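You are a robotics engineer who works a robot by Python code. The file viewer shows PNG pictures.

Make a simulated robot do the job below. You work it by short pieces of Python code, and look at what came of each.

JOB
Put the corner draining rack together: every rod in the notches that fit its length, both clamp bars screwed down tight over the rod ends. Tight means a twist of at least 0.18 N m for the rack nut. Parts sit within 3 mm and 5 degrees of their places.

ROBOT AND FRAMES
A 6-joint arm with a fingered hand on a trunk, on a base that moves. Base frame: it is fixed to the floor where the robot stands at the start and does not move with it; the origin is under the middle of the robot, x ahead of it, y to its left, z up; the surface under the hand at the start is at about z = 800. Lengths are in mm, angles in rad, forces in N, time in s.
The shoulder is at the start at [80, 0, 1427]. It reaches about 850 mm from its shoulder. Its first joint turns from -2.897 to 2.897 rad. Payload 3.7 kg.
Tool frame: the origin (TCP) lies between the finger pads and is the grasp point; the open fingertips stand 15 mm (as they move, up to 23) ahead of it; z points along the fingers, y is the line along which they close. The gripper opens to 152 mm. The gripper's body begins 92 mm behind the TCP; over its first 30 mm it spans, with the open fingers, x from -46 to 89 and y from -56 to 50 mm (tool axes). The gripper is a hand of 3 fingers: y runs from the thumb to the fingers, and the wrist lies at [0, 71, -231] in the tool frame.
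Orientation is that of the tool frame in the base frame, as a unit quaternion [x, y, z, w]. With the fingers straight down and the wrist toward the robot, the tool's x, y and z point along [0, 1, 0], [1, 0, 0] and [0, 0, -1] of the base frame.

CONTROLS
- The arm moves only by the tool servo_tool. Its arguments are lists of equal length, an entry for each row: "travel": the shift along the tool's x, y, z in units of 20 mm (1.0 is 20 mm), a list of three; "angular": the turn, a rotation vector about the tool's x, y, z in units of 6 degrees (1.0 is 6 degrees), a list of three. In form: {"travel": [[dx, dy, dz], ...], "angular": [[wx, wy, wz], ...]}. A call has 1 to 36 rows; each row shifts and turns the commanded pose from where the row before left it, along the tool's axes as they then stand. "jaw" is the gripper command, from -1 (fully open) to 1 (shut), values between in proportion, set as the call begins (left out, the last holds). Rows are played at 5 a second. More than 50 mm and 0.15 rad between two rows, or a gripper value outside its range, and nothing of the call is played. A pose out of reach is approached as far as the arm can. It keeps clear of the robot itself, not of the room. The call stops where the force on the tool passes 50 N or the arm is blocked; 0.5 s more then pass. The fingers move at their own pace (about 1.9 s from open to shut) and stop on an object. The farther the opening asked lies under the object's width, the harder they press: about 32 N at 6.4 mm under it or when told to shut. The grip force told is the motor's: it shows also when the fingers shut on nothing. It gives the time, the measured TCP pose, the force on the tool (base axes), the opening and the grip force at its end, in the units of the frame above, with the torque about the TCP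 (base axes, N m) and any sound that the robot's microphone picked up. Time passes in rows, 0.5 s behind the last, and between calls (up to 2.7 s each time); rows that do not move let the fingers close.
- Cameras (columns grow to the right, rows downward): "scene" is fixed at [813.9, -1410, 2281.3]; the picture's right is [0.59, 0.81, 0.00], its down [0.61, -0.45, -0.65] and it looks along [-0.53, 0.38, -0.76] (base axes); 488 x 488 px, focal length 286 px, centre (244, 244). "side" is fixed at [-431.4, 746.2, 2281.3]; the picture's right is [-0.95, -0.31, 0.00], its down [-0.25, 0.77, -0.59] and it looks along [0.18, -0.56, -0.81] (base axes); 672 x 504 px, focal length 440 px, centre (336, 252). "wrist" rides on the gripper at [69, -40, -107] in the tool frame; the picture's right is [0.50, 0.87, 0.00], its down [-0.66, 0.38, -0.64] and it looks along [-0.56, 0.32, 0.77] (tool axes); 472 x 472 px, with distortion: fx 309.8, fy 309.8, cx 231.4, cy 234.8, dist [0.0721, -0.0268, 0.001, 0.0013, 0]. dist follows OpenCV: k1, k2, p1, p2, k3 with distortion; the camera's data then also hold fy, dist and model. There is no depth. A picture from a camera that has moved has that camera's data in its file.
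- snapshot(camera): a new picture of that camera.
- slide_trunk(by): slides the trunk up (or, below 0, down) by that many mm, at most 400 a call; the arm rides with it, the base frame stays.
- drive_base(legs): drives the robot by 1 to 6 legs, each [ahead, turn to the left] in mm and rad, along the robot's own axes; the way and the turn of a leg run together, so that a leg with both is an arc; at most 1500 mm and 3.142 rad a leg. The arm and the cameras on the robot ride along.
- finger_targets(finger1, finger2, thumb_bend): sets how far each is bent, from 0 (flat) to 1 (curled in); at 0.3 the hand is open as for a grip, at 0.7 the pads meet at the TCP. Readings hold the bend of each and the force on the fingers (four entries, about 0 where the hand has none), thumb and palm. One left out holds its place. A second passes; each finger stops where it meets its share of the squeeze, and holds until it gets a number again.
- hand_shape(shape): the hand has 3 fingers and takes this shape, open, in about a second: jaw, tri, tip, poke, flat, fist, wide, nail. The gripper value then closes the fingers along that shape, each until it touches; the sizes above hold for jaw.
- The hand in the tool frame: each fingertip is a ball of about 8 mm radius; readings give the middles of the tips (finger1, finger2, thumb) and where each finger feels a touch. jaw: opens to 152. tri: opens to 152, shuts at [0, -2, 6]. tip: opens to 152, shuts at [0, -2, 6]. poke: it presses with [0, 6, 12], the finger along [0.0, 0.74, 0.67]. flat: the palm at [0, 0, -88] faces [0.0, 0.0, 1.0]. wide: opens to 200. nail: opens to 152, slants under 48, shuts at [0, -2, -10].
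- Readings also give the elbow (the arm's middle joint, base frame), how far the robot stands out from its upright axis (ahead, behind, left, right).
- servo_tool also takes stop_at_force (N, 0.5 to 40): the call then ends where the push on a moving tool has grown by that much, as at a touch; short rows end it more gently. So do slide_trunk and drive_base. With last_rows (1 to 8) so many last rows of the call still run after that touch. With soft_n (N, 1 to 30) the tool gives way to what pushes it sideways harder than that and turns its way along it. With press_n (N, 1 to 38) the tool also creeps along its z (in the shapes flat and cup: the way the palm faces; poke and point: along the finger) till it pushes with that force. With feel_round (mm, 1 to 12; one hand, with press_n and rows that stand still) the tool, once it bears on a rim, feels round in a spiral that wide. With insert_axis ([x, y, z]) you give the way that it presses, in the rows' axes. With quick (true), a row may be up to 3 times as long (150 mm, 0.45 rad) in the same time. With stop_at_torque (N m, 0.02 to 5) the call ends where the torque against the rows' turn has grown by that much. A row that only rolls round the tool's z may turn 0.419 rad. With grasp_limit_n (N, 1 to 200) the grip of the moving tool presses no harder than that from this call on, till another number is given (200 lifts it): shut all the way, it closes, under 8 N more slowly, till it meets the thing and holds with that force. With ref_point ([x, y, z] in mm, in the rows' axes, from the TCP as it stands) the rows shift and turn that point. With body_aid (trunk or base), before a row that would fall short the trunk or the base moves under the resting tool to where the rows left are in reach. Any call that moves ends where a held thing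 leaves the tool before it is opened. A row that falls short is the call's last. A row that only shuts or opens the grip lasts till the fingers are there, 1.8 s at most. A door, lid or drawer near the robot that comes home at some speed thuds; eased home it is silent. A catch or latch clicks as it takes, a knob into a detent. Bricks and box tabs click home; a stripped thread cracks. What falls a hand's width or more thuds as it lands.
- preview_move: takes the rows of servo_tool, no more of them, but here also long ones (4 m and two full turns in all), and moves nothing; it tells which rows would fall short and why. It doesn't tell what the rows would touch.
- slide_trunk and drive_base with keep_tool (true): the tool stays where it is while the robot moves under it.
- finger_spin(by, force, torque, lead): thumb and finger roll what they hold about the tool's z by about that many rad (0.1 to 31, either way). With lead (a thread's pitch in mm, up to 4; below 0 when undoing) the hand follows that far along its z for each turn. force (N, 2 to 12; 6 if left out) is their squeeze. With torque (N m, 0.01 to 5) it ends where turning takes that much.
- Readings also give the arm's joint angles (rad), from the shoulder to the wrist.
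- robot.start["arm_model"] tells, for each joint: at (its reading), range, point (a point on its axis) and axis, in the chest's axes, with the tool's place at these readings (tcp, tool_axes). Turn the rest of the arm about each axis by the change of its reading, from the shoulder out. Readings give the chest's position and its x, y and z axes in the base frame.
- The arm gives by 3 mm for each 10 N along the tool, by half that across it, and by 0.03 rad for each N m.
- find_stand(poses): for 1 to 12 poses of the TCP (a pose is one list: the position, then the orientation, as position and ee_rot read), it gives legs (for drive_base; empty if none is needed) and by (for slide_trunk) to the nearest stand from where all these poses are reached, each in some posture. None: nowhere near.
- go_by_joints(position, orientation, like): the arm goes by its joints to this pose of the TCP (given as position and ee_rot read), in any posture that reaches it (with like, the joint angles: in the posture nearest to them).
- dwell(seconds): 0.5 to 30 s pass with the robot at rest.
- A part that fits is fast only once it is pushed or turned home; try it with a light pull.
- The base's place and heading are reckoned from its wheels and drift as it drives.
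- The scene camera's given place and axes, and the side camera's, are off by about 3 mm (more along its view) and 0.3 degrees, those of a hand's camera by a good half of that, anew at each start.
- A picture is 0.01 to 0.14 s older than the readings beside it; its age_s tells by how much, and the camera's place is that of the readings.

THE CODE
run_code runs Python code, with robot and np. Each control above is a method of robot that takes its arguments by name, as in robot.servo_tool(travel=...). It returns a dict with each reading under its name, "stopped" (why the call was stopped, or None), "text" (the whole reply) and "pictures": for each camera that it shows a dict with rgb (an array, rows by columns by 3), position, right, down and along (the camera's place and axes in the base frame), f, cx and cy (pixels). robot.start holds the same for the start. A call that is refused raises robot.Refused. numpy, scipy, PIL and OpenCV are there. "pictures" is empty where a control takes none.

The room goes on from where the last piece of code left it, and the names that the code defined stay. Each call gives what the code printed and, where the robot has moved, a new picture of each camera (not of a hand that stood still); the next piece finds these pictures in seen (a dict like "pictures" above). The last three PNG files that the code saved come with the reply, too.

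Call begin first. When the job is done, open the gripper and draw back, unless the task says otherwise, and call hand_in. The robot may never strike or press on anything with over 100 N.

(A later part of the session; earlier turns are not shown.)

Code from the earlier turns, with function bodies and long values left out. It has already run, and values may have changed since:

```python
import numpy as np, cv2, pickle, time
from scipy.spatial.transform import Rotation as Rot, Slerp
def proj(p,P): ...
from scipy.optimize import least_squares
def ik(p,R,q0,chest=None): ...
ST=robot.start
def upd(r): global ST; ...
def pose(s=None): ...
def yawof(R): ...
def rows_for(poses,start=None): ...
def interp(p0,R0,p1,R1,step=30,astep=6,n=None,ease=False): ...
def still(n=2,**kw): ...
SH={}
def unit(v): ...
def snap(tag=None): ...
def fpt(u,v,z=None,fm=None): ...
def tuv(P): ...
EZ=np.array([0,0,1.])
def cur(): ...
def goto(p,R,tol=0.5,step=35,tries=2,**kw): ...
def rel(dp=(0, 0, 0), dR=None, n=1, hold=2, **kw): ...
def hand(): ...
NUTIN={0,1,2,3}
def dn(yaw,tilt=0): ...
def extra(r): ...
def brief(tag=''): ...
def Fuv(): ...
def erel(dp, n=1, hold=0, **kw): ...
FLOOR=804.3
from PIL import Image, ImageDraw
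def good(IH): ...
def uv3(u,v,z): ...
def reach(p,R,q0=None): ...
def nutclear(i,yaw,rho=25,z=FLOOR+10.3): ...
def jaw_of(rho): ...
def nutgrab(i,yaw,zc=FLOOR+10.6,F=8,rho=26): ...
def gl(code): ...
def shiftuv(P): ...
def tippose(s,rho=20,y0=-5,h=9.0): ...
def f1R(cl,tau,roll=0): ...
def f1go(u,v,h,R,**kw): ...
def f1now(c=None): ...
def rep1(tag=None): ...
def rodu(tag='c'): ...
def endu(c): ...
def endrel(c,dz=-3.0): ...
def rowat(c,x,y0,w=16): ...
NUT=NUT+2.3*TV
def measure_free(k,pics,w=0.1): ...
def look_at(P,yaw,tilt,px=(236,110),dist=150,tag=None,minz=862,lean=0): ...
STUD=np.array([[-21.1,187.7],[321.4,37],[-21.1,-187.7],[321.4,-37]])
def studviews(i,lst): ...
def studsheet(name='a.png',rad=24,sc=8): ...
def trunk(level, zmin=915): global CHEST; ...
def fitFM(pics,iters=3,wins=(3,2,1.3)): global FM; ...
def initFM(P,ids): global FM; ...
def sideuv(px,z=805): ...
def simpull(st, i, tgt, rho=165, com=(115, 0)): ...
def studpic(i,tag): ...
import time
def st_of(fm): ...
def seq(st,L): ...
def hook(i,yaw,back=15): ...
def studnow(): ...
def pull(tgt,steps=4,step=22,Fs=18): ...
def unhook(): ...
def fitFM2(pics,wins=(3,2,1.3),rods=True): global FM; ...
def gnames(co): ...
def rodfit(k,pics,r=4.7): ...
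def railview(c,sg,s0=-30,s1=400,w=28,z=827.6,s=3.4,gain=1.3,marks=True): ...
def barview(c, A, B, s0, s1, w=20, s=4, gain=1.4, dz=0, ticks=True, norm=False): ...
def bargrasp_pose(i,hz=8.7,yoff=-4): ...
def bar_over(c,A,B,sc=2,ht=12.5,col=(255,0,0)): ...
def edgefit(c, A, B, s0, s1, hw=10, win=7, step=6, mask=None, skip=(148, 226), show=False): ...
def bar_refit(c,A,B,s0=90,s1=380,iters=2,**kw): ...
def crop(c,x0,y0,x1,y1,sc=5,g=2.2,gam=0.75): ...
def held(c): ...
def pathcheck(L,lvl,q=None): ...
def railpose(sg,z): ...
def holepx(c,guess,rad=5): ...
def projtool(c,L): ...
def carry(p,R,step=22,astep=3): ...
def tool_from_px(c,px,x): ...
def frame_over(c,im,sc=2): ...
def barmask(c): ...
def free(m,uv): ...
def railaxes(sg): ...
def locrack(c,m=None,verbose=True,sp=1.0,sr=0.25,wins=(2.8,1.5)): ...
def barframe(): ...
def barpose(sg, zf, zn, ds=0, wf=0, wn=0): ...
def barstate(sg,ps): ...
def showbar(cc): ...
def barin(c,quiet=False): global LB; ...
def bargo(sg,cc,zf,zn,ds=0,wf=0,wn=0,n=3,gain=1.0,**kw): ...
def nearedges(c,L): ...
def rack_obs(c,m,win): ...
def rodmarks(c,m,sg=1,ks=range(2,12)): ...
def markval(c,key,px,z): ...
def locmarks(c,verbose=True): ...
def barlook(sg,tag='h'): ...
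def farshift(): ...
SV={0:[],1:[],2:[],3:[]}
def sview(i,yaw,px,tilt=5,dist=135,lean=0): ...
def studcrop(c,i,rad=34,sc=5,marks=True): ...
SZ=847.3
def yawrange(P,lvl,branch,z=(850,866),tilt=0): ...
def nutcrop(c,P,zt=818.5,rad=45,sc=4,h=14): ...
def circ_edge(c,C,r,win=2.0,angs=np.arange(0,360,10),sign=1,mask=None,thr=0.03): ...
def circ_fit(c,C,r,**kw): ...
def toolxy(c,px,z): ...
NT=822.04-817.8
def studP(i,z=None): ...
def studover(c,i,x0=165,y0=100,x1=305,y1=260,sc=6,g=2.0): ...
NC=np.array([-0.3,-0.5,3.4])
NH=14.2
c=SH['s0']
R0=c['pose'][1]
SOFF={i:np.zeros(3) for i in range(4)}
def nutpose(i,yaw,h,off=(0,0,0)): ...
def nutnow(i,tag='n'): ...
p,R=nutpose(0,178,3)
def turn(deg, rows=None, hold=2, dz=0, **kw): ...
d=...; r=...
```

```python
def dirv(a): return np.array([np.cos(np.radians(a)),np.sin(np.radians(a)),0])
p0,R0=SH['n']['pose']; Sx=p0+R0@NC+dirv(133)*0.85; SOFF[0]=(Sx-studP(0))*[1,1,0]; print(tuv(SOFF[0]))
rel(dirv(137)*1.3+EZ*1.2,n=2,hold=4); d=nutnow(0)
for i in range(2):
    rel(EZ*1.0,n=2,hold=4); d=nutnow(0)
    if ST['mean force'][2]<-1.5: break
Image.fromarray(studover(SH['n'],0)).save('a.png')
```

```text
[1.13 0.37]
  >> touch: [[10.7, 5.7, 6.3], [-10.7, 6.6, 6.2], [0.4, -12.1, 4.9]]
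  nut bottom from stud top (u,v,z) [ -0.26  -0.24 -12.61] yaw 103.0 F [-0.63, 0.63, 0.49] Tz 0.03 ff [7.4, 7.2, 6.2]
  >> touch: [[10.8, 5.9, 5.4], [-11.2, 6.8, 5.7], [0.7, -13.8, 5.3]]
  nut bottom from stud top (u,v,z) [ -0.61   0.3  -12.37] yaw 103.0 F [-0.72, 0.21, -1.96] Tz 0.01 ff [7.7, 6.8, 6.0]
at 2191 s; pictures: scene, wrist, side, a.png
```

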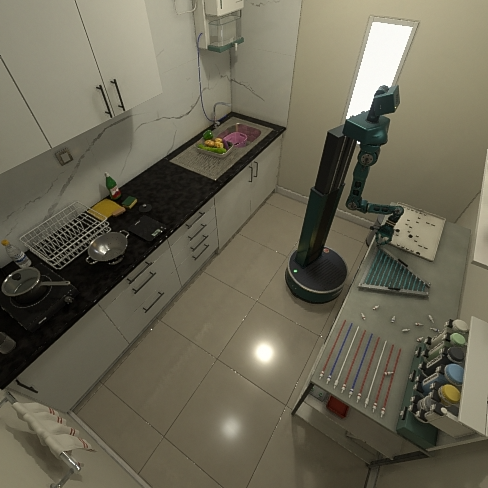

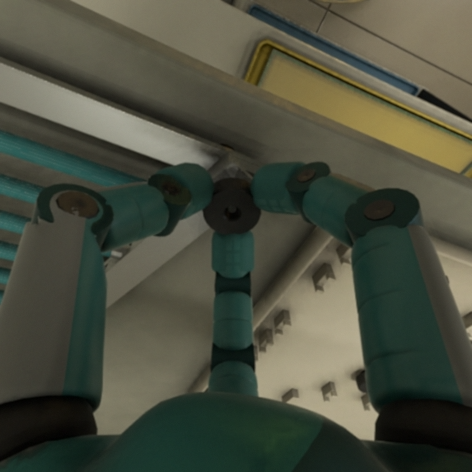

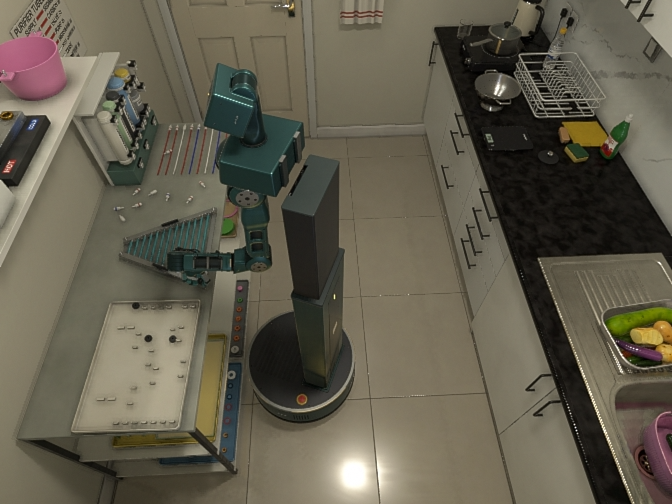

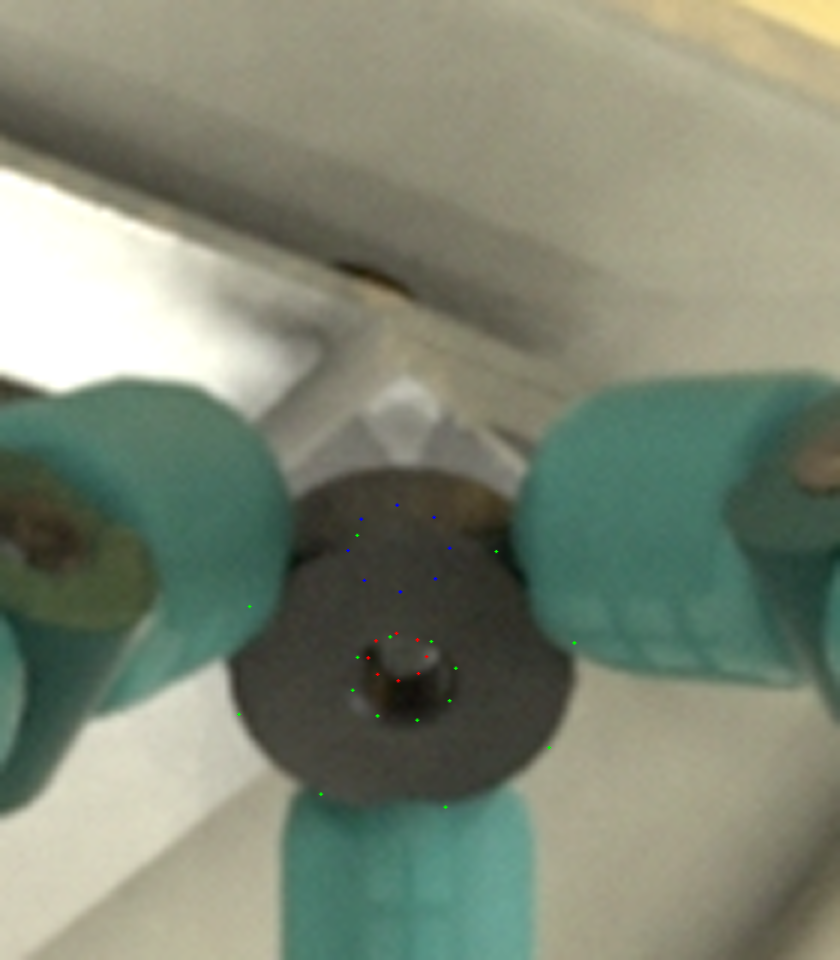

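```python
def Tz(n=4):
    v=[]
    for k in range(n): r=upd(robot.dwell(seconds=0.5)); v.append(r['ft_torque'][2])
    return np.mean(v)
def nuttop(i,c):
    # height of the nut's top from its rim in the picture, its axis taken as the stud's
    S=studP(i)+SOFF[i]; p,R=c['pose']; az=np.degrees(np.arctan2(*(S-c['position'])[[1,0]]))
    C,r_,n_=circ_fit(c,np.r_[S[:2],p[2]-3.2],13,angs=az+np.r_[np.arange(-100,-29,10),np.arange(30,101,10)],thr=0.05)
    d=C-c['position']; h=unit(d*[1,1,0]); t=((S-c['position'])@h)/(d@h); X=c['position']+d*t
    return X[2],(X-S)@np.cross(EZ,h),r_
def regrip(i,yaw,z,F=9,rho=24):
    still(3,jaw=jaw_of(rho)); R=dn(yaw,0); p=studP(i)+SOFF[i]-R@(NC*[1,1,0]); p[2]=z
    p0,R0=cur(); T,A_=rows_for(interp(p0,R0,p,R,35,14),(p0,R0)); r=upd(robot.servo_tool(travel=T+[[0,0,0]]*2,angular=A_+[[0,0,0]]*2))
    if r['stopped']: extra(r)
    for k in range(2):
        p0,R0=cur()
        if np.linalg.norm(p-p0)<0.7 and abs(yawof(R0)-yaw)<2: break
        rel(p-p0,R@R0.T,n=1,hold=2)
    c=snap('open'); r=still(6,jaw=1,grasp_limit_n=F); return c
def nline(i,tag=''):
    p,R=pose(); S=p+R@NC-studP(i)-SOFF[i]
    print(tag,'yaw %.0f'%yawof(R),'z %.1f'%p[2],'off',tuv(S).round(1),'F',np.round(Fuv(),1),'Tz %.2f'%ST['ft_torque'][2],'ff',ST['finger forces'][:2]+ST['finger forces'][4:5],'gap',ST['finger_gap'],(ST.get('stopped') or '')[:60])
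TURNED={0:75,1:0,2:0,3:0}
zt=852.4
for k in range(3):
    c=regrip(0,178,zt); print('top',np.round(nuttop(0,c),2)); nline(0,' grip')
    y0=yawof(pose()[1]); r=turn(75,rows=6,dz=0.2,stop_at_torque=0.08); nline(0,' turn'); TURNED[0]+=y0-yawof(pose()[1]); zt-=0.2
    if r['stopped']: break
Image.fromarray(studover(c,0)).save('a.png')
```

```text
>> touch: [[11.0, 6.5, 6.6], [-12.2, 5.4, 6.5], [1.3, -12.8, 4.4]]
top [849.83   0.59  12.91]
 grip yaw 178 z 850.9 off [-0.6  1. ] F [-0.2  0.2  0.1] Tz 0.05 ff [7.0, 7.5, 6.5] gap 24.0 
 turn yaw 103 z 850.9 off [0.  0.1] F [-0.8  2.2  0.4] Tz 0.02 ff [7.4, 7.3, 6.5] gap 23.3 
  >> touch: [[11.1, 6.2, 6.3], [-11.0, 7.2, 6.4], [-1.5, -13.5, 6.8]]
top [848.94   1.06  12.86]
 grip yaw 178 z 851.2 off [-1.2 -0.3] F [0.1 0.7 0.4] Tz -0.05 ff [5.4, 6.8, 5.4] gap 21.9 
 turn yaw 103 z 851.5 off [-1.6 -1. ] F [0.3 2.2 0.1] Tz -0.01 ff [7.7, 7.6, 6.9] gap 20.7 
  >> touch: [[9.7, 6.5, 6.0], [-11.7, 5.7, 5.6], [0.9, -12.4, 5.4]]
top [849.71   0.73  12.94]
 grip yaw 178 z 850.8 off [-0.9  0.7] F [-0.2  0.1  0.2] Tz 0.00 ff [6.0, 6.5, 5.0] gap 21.8 
 turn yaw 103 z 850.8 off [-1.4  0. ] F [-1.3  1.4  0.1] Tz 0.04 ff [7.5, 8.3, 7.2] gap 21.7
at 2215 s; pictures: scene, wrist, side, a.png
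```

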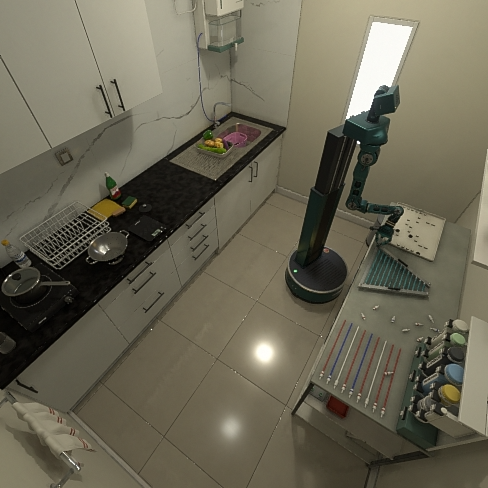

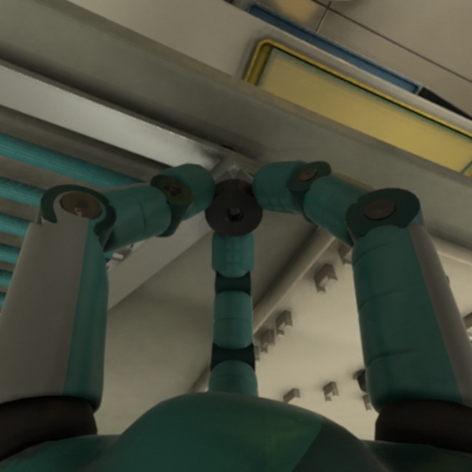

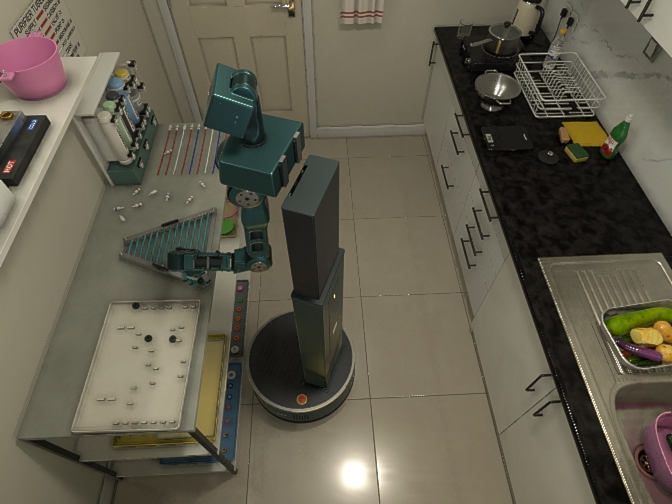

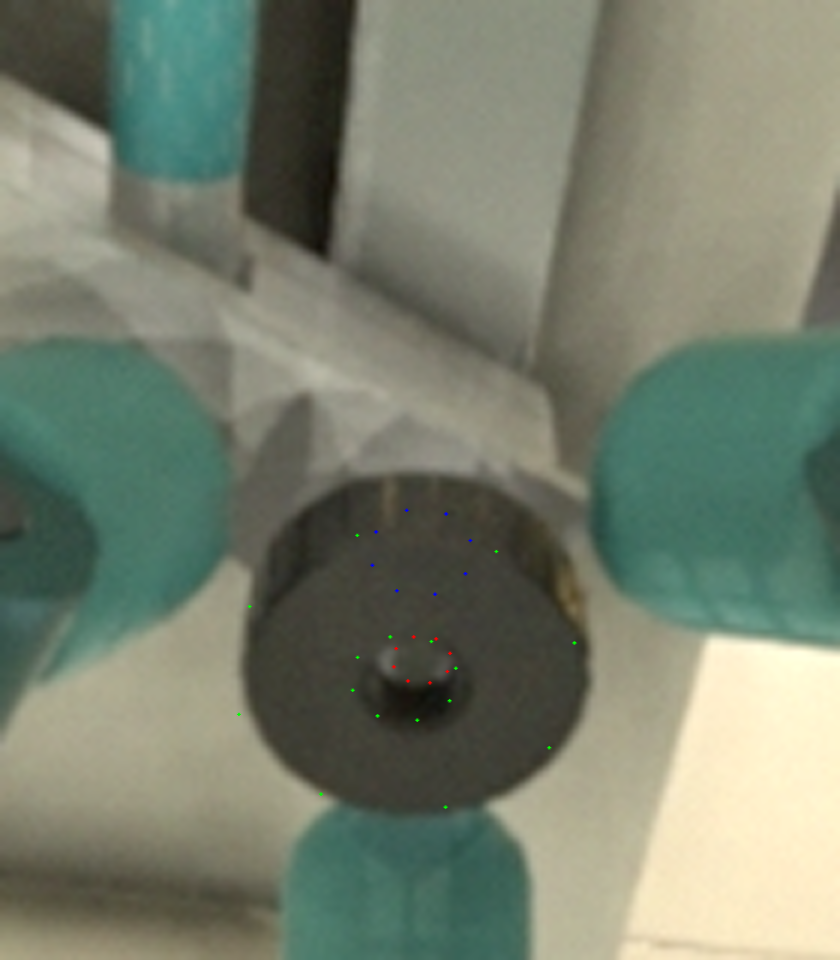

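```python
def rundown(i,y0,span,zt,n=8,tq=0.07,pitch=1.0,zmin=850.6,F=9):
    for k in range(n):
        c=regrip(i,y0,zt,F=F); top=nuttop(i,c)
        ya=yawof(pose()[1]); r=turn(span,rows=max(3,int(span/12)),dz=pitch*span/360 if zt>zmin else 0,stop_at_torque=tq); TURNED[i]+=ya-yawof(pose()[1])
        nline(i,'%d° top %.1f %.1f'%(TURNED[i],top[0],top[1])); zt=max(zmin,zt-pitch*span/360)
        t=[l for l in r['text'].split('\n') if 'sound' in l or 'heard' in l]
        if t: print(t)
        if r['stopped'] and 'held thing' not in r['stopped']: break
    return zt,c
import io,contextlib
_extra=extra
def extra(r):
    keys=('clock','position','ee_rot','force','ft_torque','finger_gap','finger_force','shape','bend','finger forces','fingertips','joint angles','elbow','trunk travel','robot x','stands out','chest ','joints allow','mean force','touch')
    t=[l[:110] if l.startswith('stopped') else l for l in r['text'].split('\n') if not l.startswith(keys)]
    if t: print('  >>',' | '.join(t))
t0=time.time(); zt,c=rundown(0,178,75,851.8,n=8); print(time.time()-t0)
Image.fromarray(studover(c,0)).save('a.png')
```

```text
375° top 849.6 0.7 yaw 103 z 850.4 off [-0.6 -1.4] F [-2.   2.1  0.2] Tz 0.04 ff [9.0, 8.1, 6.0] gap 20.8 
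450° top 848.6 0.3 yaw 103 z 850.4 off [-0.2 -0.5] F [-1.1 -0.5  0.3] Tz 0.03 ff [8.7, 8.1, 8.0] gap 20.7 
525° top 848.3 1.1 yaw 103 z 850.5 off [-0.2 -0.2] F [-0.2  1.  -0.2] Tz 0.06 ff [5.2, 5.8, 4.3] gap 22.8 
600° top 848.0 1.2 yaw 103 z 849.3 off [-0.3 -1.1] F [-1.2  1.7  0. ] Tz 0.01 ff [8.2, 7.7, 5.9] gap 23.3 
675° top 848.5 0.3 yaw 103 z 849.8 off [-1.2 -0.9] F [-0.5 -0.4 -0.1] Tz 0.00 ff [8.0, 8.2, 8.1] gap 20.5 
749° top 848.2 0.6 yaw 103 z 849.8 off [-0.5 -0.9] F [-1.8 -0.9  0.1] Tz 0.02 ff [5.7, 5.2, 6.5] gap 20.3 
824° top 847.8 0.3 yaw 103 z 849.2 off [-0.7 -0.9] F [-2.8  0.6  0.3] Tz 0.02 ff [8.7, 7.3, 6.6] gap 22.4 
900° top 847.9 0.4 yaw 103 z 850.6 off [-1.5 -2.1] F [-2.3 -0.4 -0.2] Tz 0.03 ff [7.8, 6.5, 7.4] gap 22.1 
105.35103726387024
at 2281 s; pictures: scene, wrist, side, a.png
```

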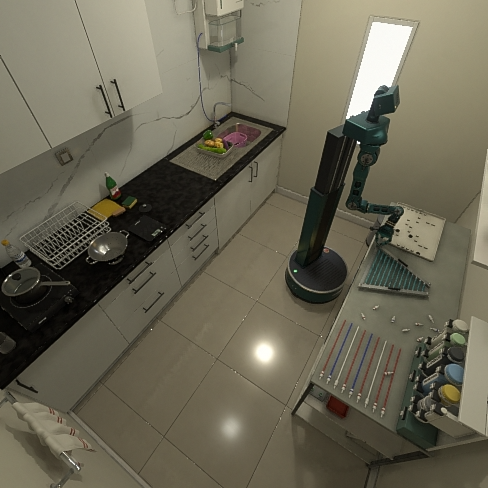

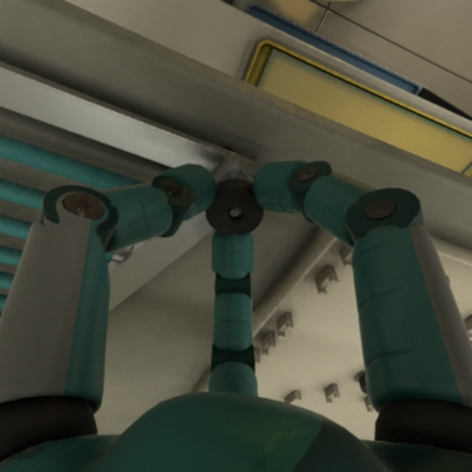

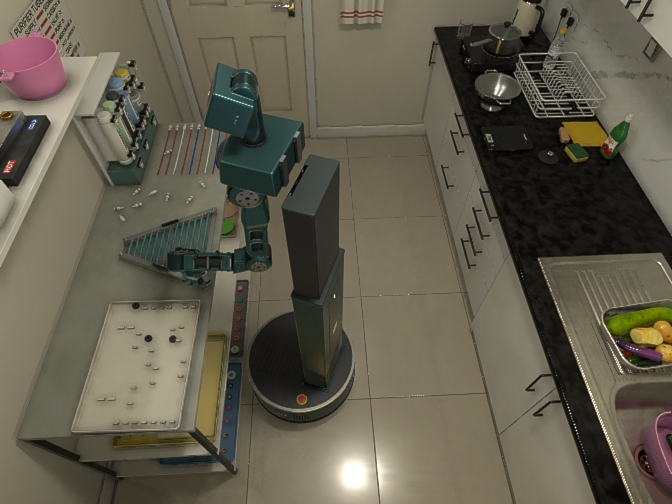

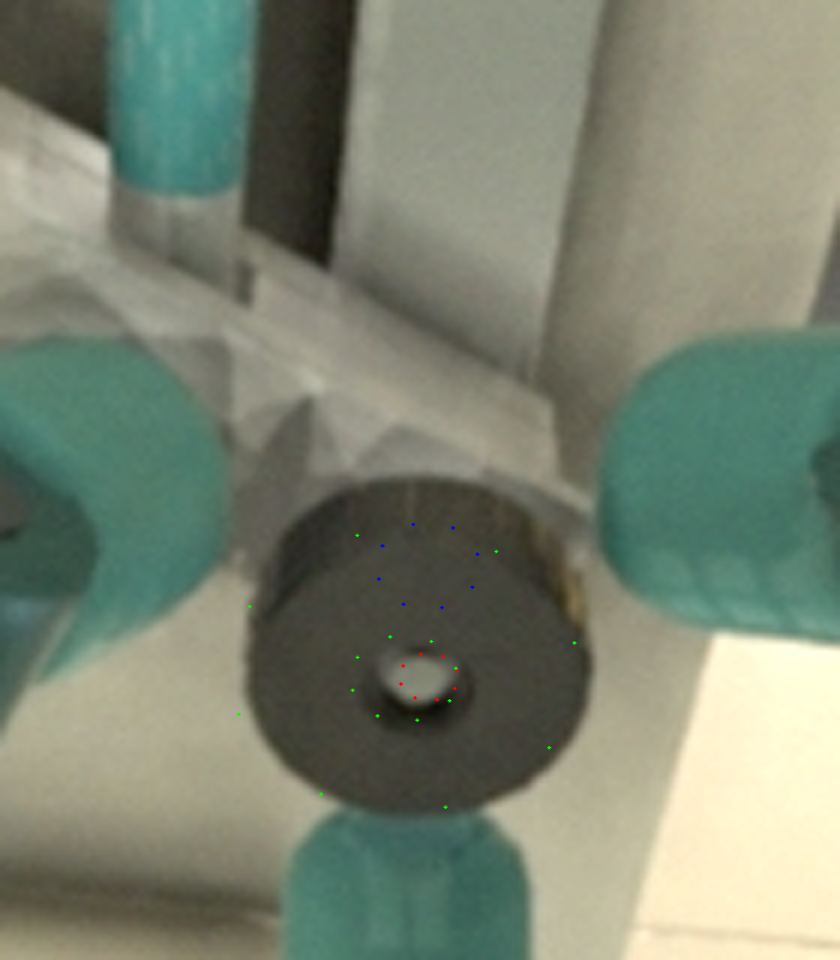

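```python
zt,c=rundown(0,178,75,850.8,n=9)
Image.fromarray(studover(c,0)).save('a.png')
```

```text
974° top 847.8 1.2 yaw 103 z 850.0 off [-0.7 -1.3] F [-2. -1. -0.] Tz 0.02 ff [6.2, 4.4, 5.4] gap 23.4 
1049° top 846.9 0.6 yaw 103 z 849.1 off [-0.7 -1.3] F [-1.4 -0.6 -0.4] Tz 0.07 ff [7.3, 6.0, 7.6] gap 23.2 
1124° top 847.3 0.6 yaw 103 z 850.6 off [ 0.5 -0.1] F [-0.3  0.2  0.2] Tz 0.04 ff [7.4, 7.6, 6.7] gap 22.3 
1199° top 846.5 0.5 yaw 103 z 849.4 off [-1.4 -0.8] F [-0.4  2.2 -0.2] Tz 0.04 ff [7.9, 7.6, 6.5] gap 23.6 
1274° top 846.1 0.8 yaw 103 z 848.9 off [-1.3 -0.8] F [-1.4 -0.1 -0.1] Tz 0.05 ff [5.9, 6.8, 6.5] gap 20.0 
1349° top 846.7 1.1 yaw 103 z 850.3 off [-0.4 -0.6] F [ 0.1  1.4 -0.2] Tz 0.01 ff [6.5, 6.5, 5.6] gap 22.7 
1424° top 846.6 0.7 yaw 103 z 849.1 off [ 0.  -1.2] F [-1.  -1.  -0.4] Tz 0.03 ff [5.6, 4.5, 5.0] gap 23.0 
1499° top 846.6 0.7 yaw 103 z 850.4 off [-1.2  0. ] F [ 0.1  0.2 -0.2] Tz 0.07 ff [7.2, 7.4, 7.1] gap 23.3 
1535° top 846.3 0.5 yaw 142 z 849.1 off [-0.2 -0.6] F [-0.5  0.1  0.3] Tz 0.02 ff [7.9, 7.7, 6.6] gap 24.3 stopped in row 4: the torque grew by the amount asked; the c
at 2354 s; pictures: scene, wrist, side, a.png
```

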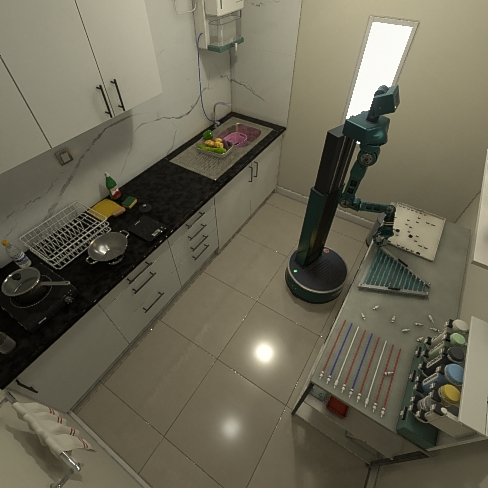

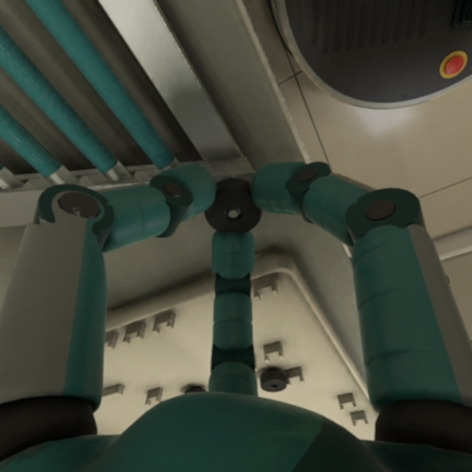

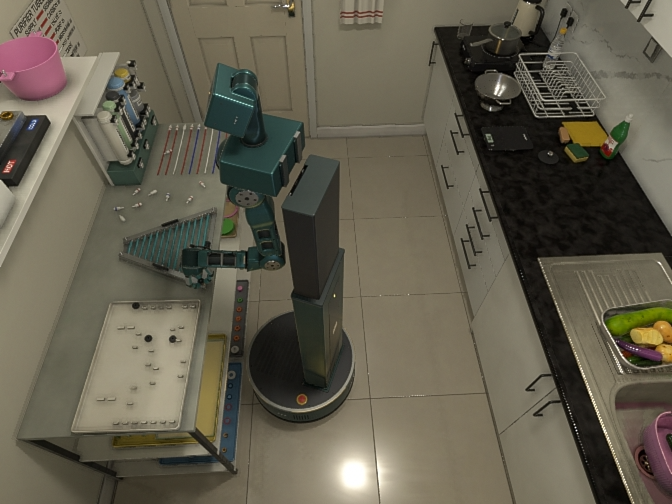

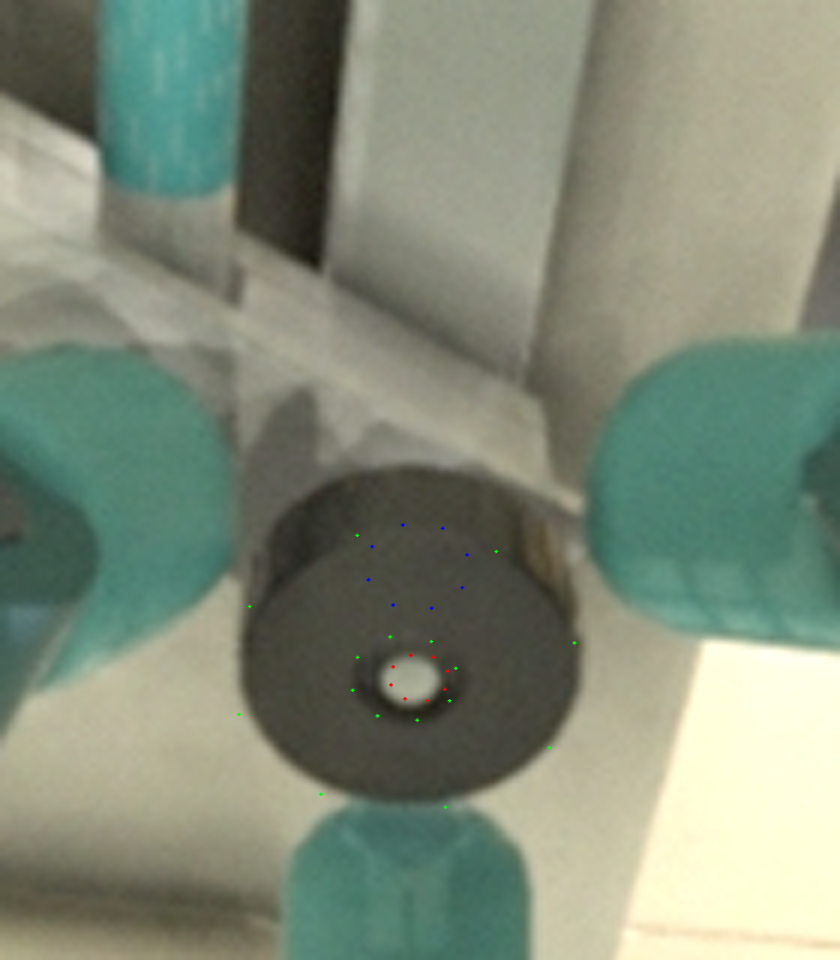

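```python
for k in range(4):
    ya=yawof(pose()[1]); r=turn(8,rows=3,stop_at_torque=0.1); TURNED[0]+=ya-yawof(pose()[1]); nline(0,'%d'%TURNED[0]); t=Tz(3); print('   mean Tz %.3f'%t)
    if abs(t)>0.07: break
```

```text
1541 yaw 136 z 849.1 off [-0.3 -0.5] F [-0.5  0.1  0.3] Tz 0.09 ff [7.5, 7.8, 7.2] gap 24.3 stopped in row 4: the torque grew by the amount asked; the c
   mean Tz 0.063
1549 yaw 128 z 849.1 off [-0.4 -0.4] F [-0.  -0.1  0.4] Tz 0.15 ff [7.8, 8.3, 7.7] gap 23.7 
   mean Tz 0.167
at 2360 s; pictures: scene, wrist, side
```

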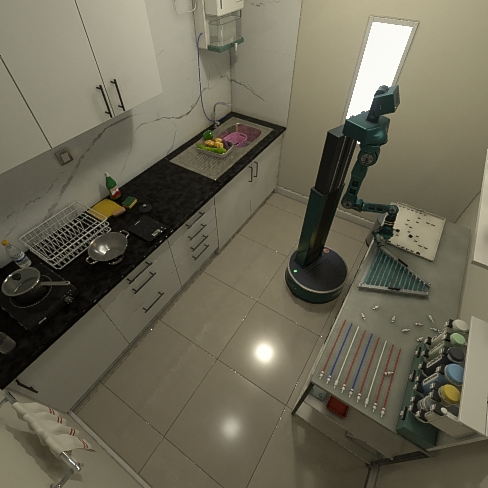

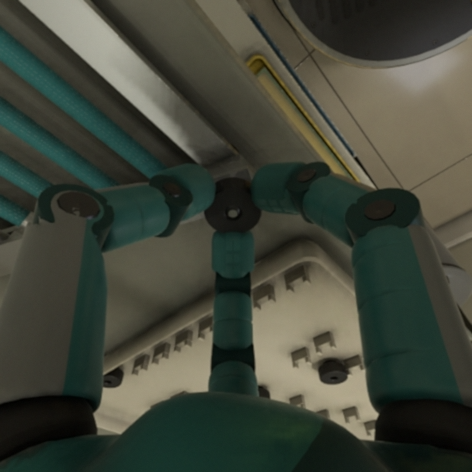

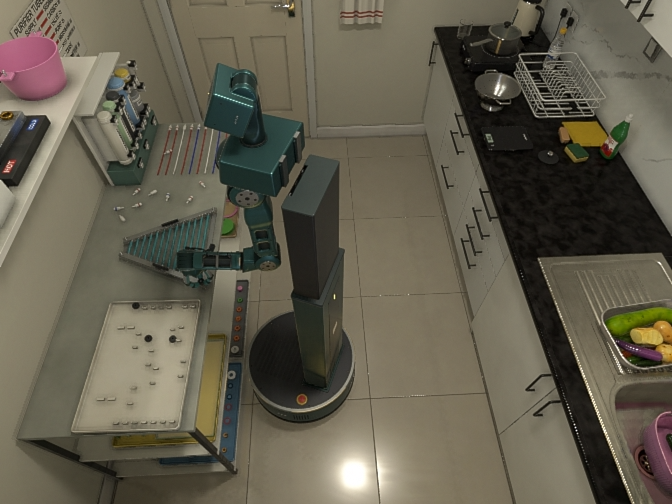

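```python
still(4,jaw=jaw_of(26)); erel(EZ*20,n=3,hold=0); erel(EZ*30,n=2,hold=1)
goto(uv3(520,-100,930),dn(160,3),tries=1); trunk(-100); still(8,jaw=-1)
sview(1,160,(236,130)); sview(1,150,(200,235)); sview(3,160,(236,170),tilt=0); sview(3,150,(180,240),tilt=0)
Image.fromarray(np.hstack([studcrop(c,i) for i in (1,3) for c in SV[i]])).save('a.png')
```

```text
trunk [0.1, -0.2, 1200.2] [-558.0, 282.0] tool z 916.1
 t2376 p [715.4  58.9 887.9] yaw 160.0 tilt 5.0 F [0.3, 0.3, 0.0] T [0.0, -0.03, 0.01] gap 151.1 gf 0.0 q [-0.16  0.98  0.    0.99 -0.37 -1.28 -2.66] 
 t2377 p [698.1  -9.  889.2] yaw 150.2 tilt 4.9 F [0.7, -0.9, -0.3] T [-0.01, 0.0, 0.0] gap 151.1 gf 0.0 q [-0.06  0.92  0.    1.14 -0.4  -1.38 -2.62] 
skip None (1.3, array([ 0.01,  1.33,  0.  ,  0.24, -0.27, -0.91, -2.71]))
 t2378 p [712.3 -82.6 885.2] yaw 149.6 tilt 0.3 F [0.5, -0.9, -0.1] T [0.0, -0.01, 0.03] gap 151.1 gf 0.1 q [ 0.08  1.06  0.    0.83 -0.3  -1.26 -2.7 ]
at 2378 s; pictures: scene, wrist, side, a.png
```

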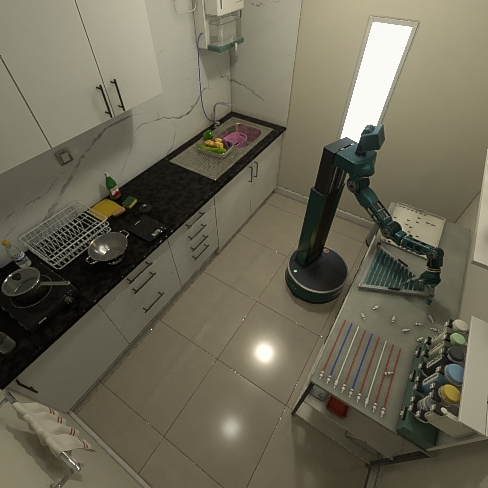

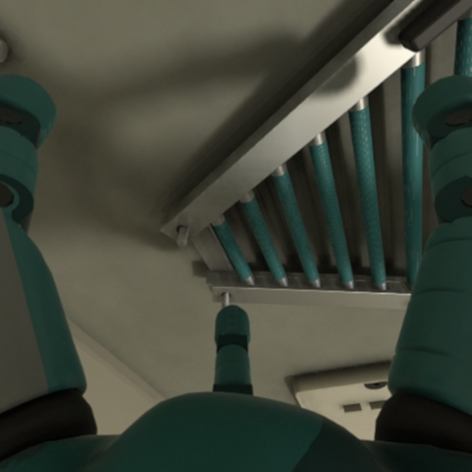

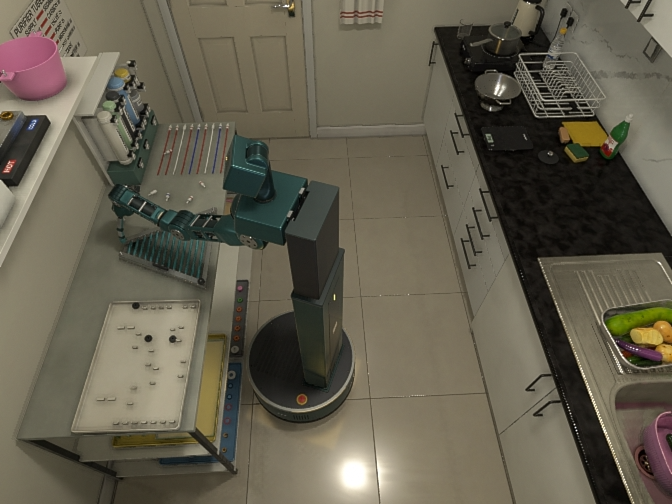

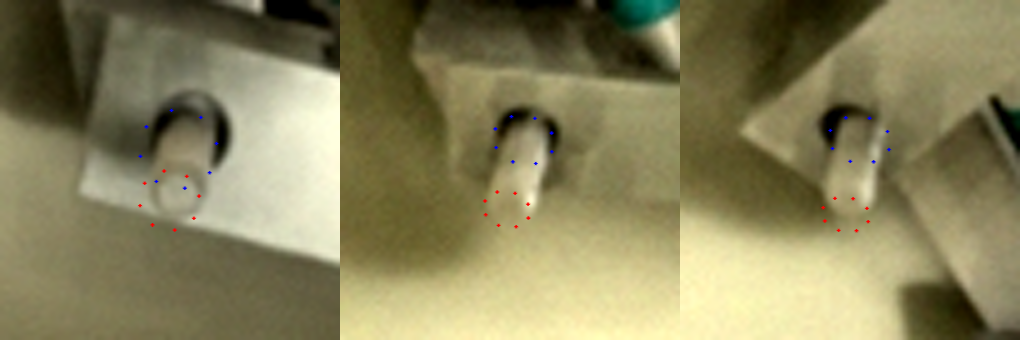

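```python
def leanR(yaw,lean,toward):
    # tool turned to this yaw, its top leaning by lean degrees toward the base direction 'toward'
    return Rot.from_rotvec(np.cross(EZ,dirv(toward))*np.radians(lean)).as_matrix()@dn(yaw,0)
def yawrange2(P,lvl,tilt,z=(850,856),q3=0.3):
    ch=np.array([0.2,-0.2,1298.6+lvl]); d=np.degrees(np.arctan2(-P[1],80-P[0]))%360; ok=[]
    q=np.array([0,0.9,0,1.0,-0.3,-1.3,-2.7]); q[0]=-np.arctan2(P[1],P[0]-80)
    for off in np.arange(6,110,2):
        good=True
        for zz in z:
            q2,e=ik(np.array([P[0],P[1],zz]),dn(d-off,tilt),q,ch)
            good&=e<0.3 and q2[3]>q3 and abs(q2[6])<2.88 and 0.3<abs(q2[5])<1.95
            if e<0.3: q=q2
        if good: ok.append(int(off))
    return (round(d-min(ok)),round(d-max(ok)),max(ok)-min(ok)) if ok else None
for i in (1,3):
    for tilt in (0,2,4):
        print(i,tilt,[(lvl,yawrange2(studP(i),lvl,tilt)) for lvl in (-340,-280,-220,-160)])
print(ST['elbow'],ST['stands out'])
```

```text
1 0 [(-340, (165, 139, 26)), (-280, (165, 129, 36)), (-220, (167, 127, 40)), (-160, (167, 129, 38))]
1 2 [(-340, (165, 135, 30)), (-280, (165, 127, 38)), (-220, (167, 123, 44)), (-160, (167, 125, 42))]
1 4 [(-340, (165, 131, 34)), (-280, (165, 123, 42)), (-220, (167, 121, 46)), (-160, (167, 123, 44))]
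3 0 [(-340, None), (-280, (163, 157, 6)), (-220, (163, 149, 14)), (-160, (163, 155, 8))]
3 2 [(-340, (161, 159, 2)), (-280, (161, 145, 16)), (-220, (163, 141, 22)), (-160, (163, 145, 18))]
3 4 [(-340, (161, 149, 12)), (-280, (161, 139, 22)), (-220, (163, 135, 28)), (-160, (163, 139, 24))]
[395.1, -23.3, 1068.0] [799.0, 268.0, 304.0, 304.0]
at 2378 s; pictures: none, as the robot has not moved
```

```python
p,R=pose(); goto([p[0],p[1],900],R,tries=1); goto(uv3(540,20,900),dn(170,0),tries=1)
for i in (0,2): 
    for y in range(185,216,5) if i==0 else range(170,200,5): print(i,y,nutclear(i,y),reach(np.r_[NUT[i],822],dn(y,0))[1])
```

```text
0 185 ([(0.7, 'cr14'), (0.9, 'cr16'), (29.2, 'cr15')], 0.0, 0.0) [-0.86  0.49  0.    1.76 -0.47 -1.69 -2.57]
0 190 ([(1.3, 'cr14'), (3.8, 'cr16'), (27.0, 'cr15')], 0.0, 0.0) [-0.85  0.48  0.    1.78 -0.41 -1.67 -2.64]
0 195 ([(2.2, 'cr14'), (6.7, 'cr16'), (24.5, 'cr15')], 0.0, 0.0) [-0.83  0.47  0.    1.8  -0.36 -1.65 -2.71]
0 200 ([(3.4, 'cr14'), (9.6, 'cr16'), (21.7, 'cr15')], 0.0, 0.0) [-0.82  0.46  0.    1.81 -0.3  -1.63 -2.79]
0 205 ([(4.7, 'cr14'), (12.4, 'cr16'), (18.8, 'cr15')], 0.0, 0.0) [-0.81  0.45  0.    1.82 -0.23 -1.61 -2.86]
0 210 ([(6.4, 'cr14'), (15.1, 'cr16'), (15.8, 'cr15')], 0.0, 0.0) [-0.79  0.45  0.    1.83 -0.17 -1.6  -2.94]
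0 215 ([(8.3, 'cr14'), (12.7, 'cr15'), (17.5, 'cr16')], 2.9, 6.0) [-0.78  0.44  0.    1.84 -0.11 -1.59 -3.  ]
2 170 ([(4.9, 'cr17'), (13.8, 'cr19'), (18.9, 'cr18')], 0.0, 9.5) [-1.02  0.35  0.    2.   -0.7  -1.95 -2.35]
2 175 ([(6.5, 'cr17'), (15.8, 'cr18'), (16.7, 'cr19')], 0.0, 3.4) [-1.01  0.34  0.    2.03 -0.66 -1.92 -2.41]
2 180 ([(8.0, 'cr17'), (12.8, 'cr18'), (19.4, 'cr19')], 0.0, 0.0) [-1.    0.33  0.    2.05 -0.61 -1.89 -2.48]
2 185 ([(7.2, 'cr17'), (10.2, 'cr18'), (18.5, 'cr19')], 0.0, 0.0) [-0.99  0.31  0.    2.07 -0.56 -1.86 -2.54]
2 190 ([(6.0, 'cr17'), (8.2, 'cr18'), (16.3, 'cr19')], 0.0, 0.0) [-0.98  0.3   0.    2.09 -0.5  -1.83 -2.61]
2 195 ([(4.7, 'cr17'), (6.4, 'cr18'), (13.8, 'cr19')], 0.0, 0.0) [-0.97  0.29  0.    2.1  -0.44 -1.8  -2.67]
at 2382 s; pictures: scene, wrist, side
```

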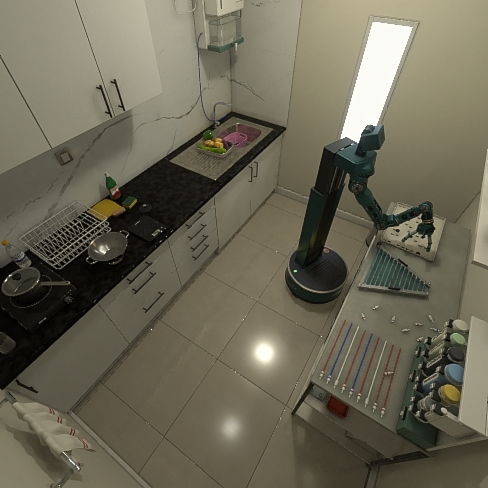

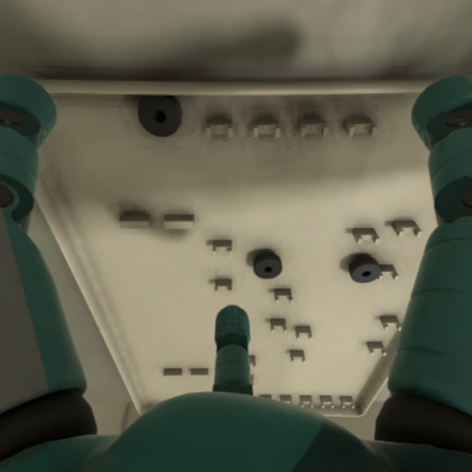

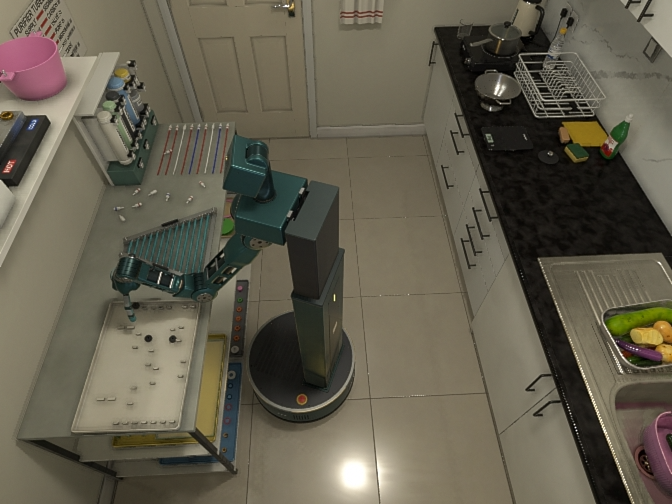

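```python
nutgrab(0,200,zc=FLOOR+10.4,F=8,rho=25)
def nutinhand(c):
    p,R=c['pose']; C0=p+R@NC; az=np.degrees(np.arctan2(*(C0-c['position'])[[1,0]]))
    C,r_,n_=circ_fit(c,C0,13,angs=az+np.r_[np.arange(-95,-29,8),np.arange(30,96,8)],thr=0.05); L=(C-p)@R; print('  nut in hand',L.round(2),'r %.2f'%r_,n_); return L
rel(EZ*25,n=4,hold=3); hand(); c=snap('n1'); nutinhand(SH['n0']); nutinhand(c)
Image.fromarray(np.hstack([crop(SH[t],165,120,305,270,5,g=2.4) for t in ('c','n1')])).save('a.png')
```

```text
tips [[20.6, 12.1, 6.1], [-20.9, 11.9, 5.9], [0.5, -25.4, 6.6]] ff [0.0, 0.1, 0.1, 0.0, 0.1, 0.0] gap 33.0 gf 0.0 meanF [-0.15, -0.01, 0.06]
 t2391 p [423.5 319.4 820.2] yaw 200.2 tilt 0.3 F [-0.1, -0.6, 0.4] T [-0.01, 0.0, 0.02] gap 33.0 gf 0.1 q [-0.82  0.46  0.    1.81 -0.29 -1.62 -2.79] 
   tips [[15.4, 8.8, 5.8], [-16.1, 8.0, 5.5], [0.6, -19.0, 6.0]] ff [7.0, 7.0, 0.0, 0.1, 6.6, 0.0] gap 21.5 gf 8.4 meanF [0.07, 0.07, 0.32]
[423.93 319.13 820.56]
   tips [[15.4, 8.8, 5.8], [-16.1, 8.0, 5.5], [0.6, -19.0, 6.0]] ff [7.0, 7.0, 0.0, 0.1, 6.7, 0.0] gap 21.5 gf 8.0 meanF [-0.06, -0.19, 0.02]
  nut in hand [ 0.02 -0.8   3.4 ] r 12.73 18
  nut in hand [-1.21 -0.43  3.4 ] r 12.78 18
at 2395 s; pictures: scene, wrist, side, a.png
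```

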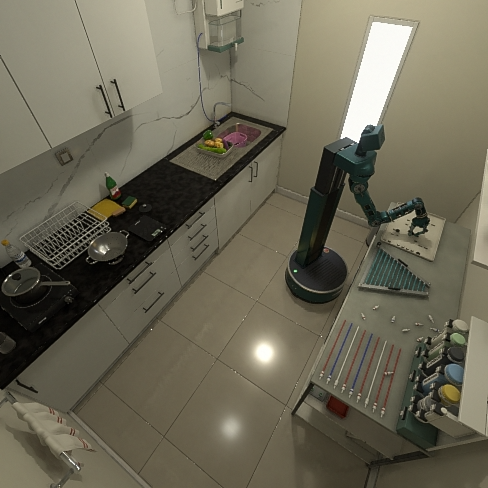

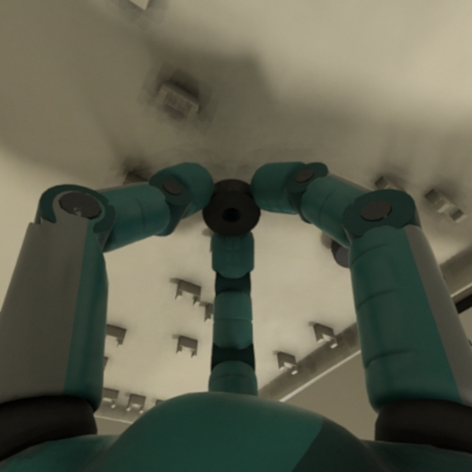

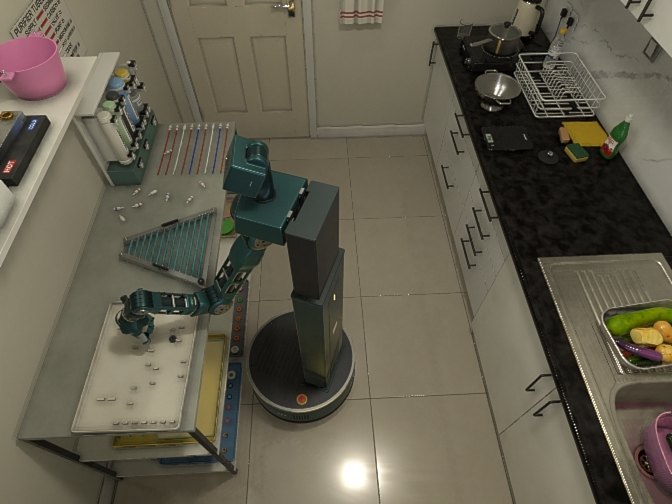

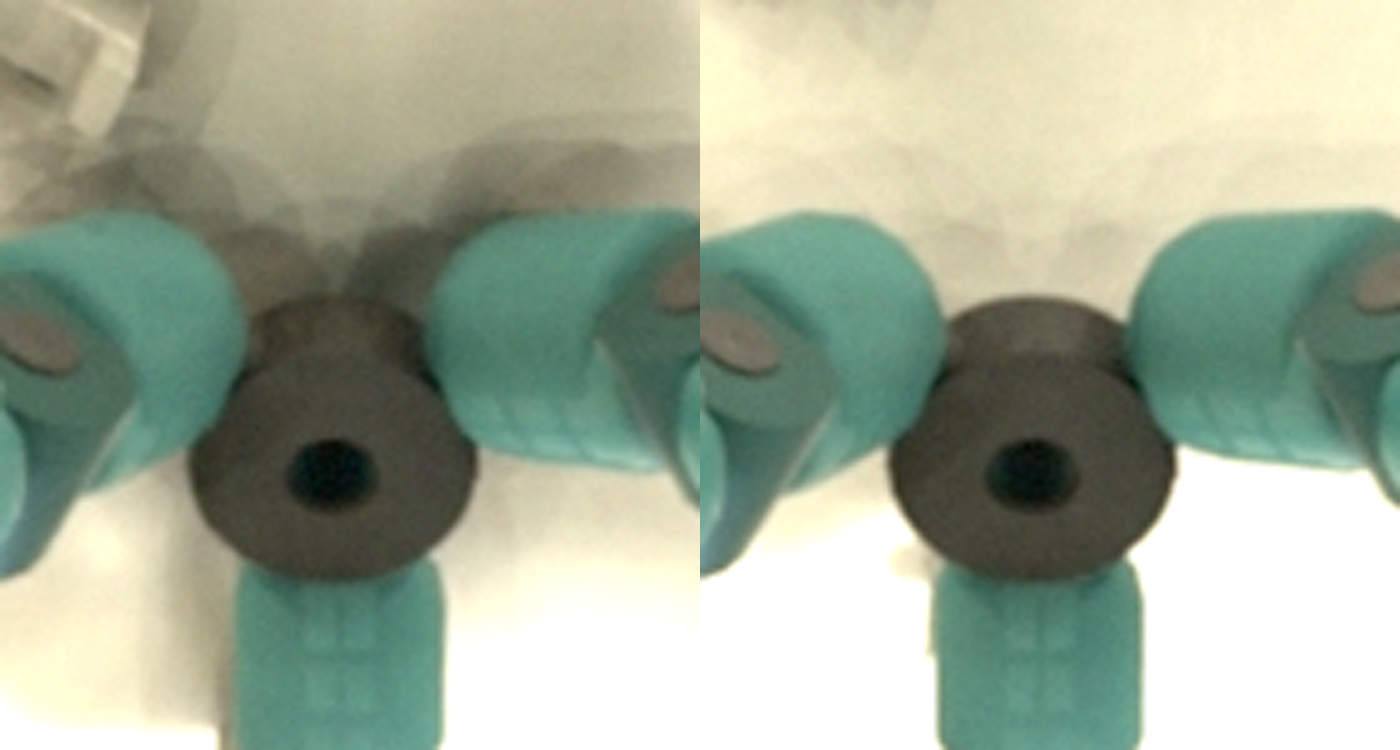

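```python
NUTIN.discard(0) if isinstance(NUTIN,set) else NUTIN.remove(0)
NC=np.array([-0.6,-0.7,2.0])
p,R=pose(); goto([p[0],p[1],890],R,tries=1); goto(uv3(610,-170,930),dn(162,0),tries=1); trunk(-200); brief()
p,R=nutpose(1,163,20,(-17,10,0)); print(reach(p,R)); goto(p,R,tries=1)
p,R=nutpose(1,163,6,(-17,10,0)); goto(p,R,step=10,tries=1); c=snap('s1'); brief(); print(ST['elbow'])
Image.fromarray(studover(c,1)).save('a.png')
```

```text
trunk [-0.4, 0.0, 1097.8] [-458.0, 382.0] tool z 916.0
 t2402 p [629.   64.3 916. ] yaw 162.2 tilt 0.3 F [-0.1, -0.1, -1.2] T [0.01, -0.02, -0.02] gap 22.7 gf 8.2 q [-0.18  1.03  0.    1.49 -0.32 -1.88 -2.86] 
(0.0, array([-0.14,  1.21,  0.  ,  0.91, -0.28, -1.47, -2.77]))
 t2405 p [715.1  57.3 869.1] yaw 163.0 tilt 0.2 F [-0.5, -0.1, 0.2] T [0.0, 0.01, 0.02] gap 22.3 gf 8.2 q [-0.14  1.17  0.    0.93 -0.28 -1.45 -2.77] 
[405.0, 46.5, 1000.3]
at 2405 s; pictures: scene, wrist, side, a.png
```

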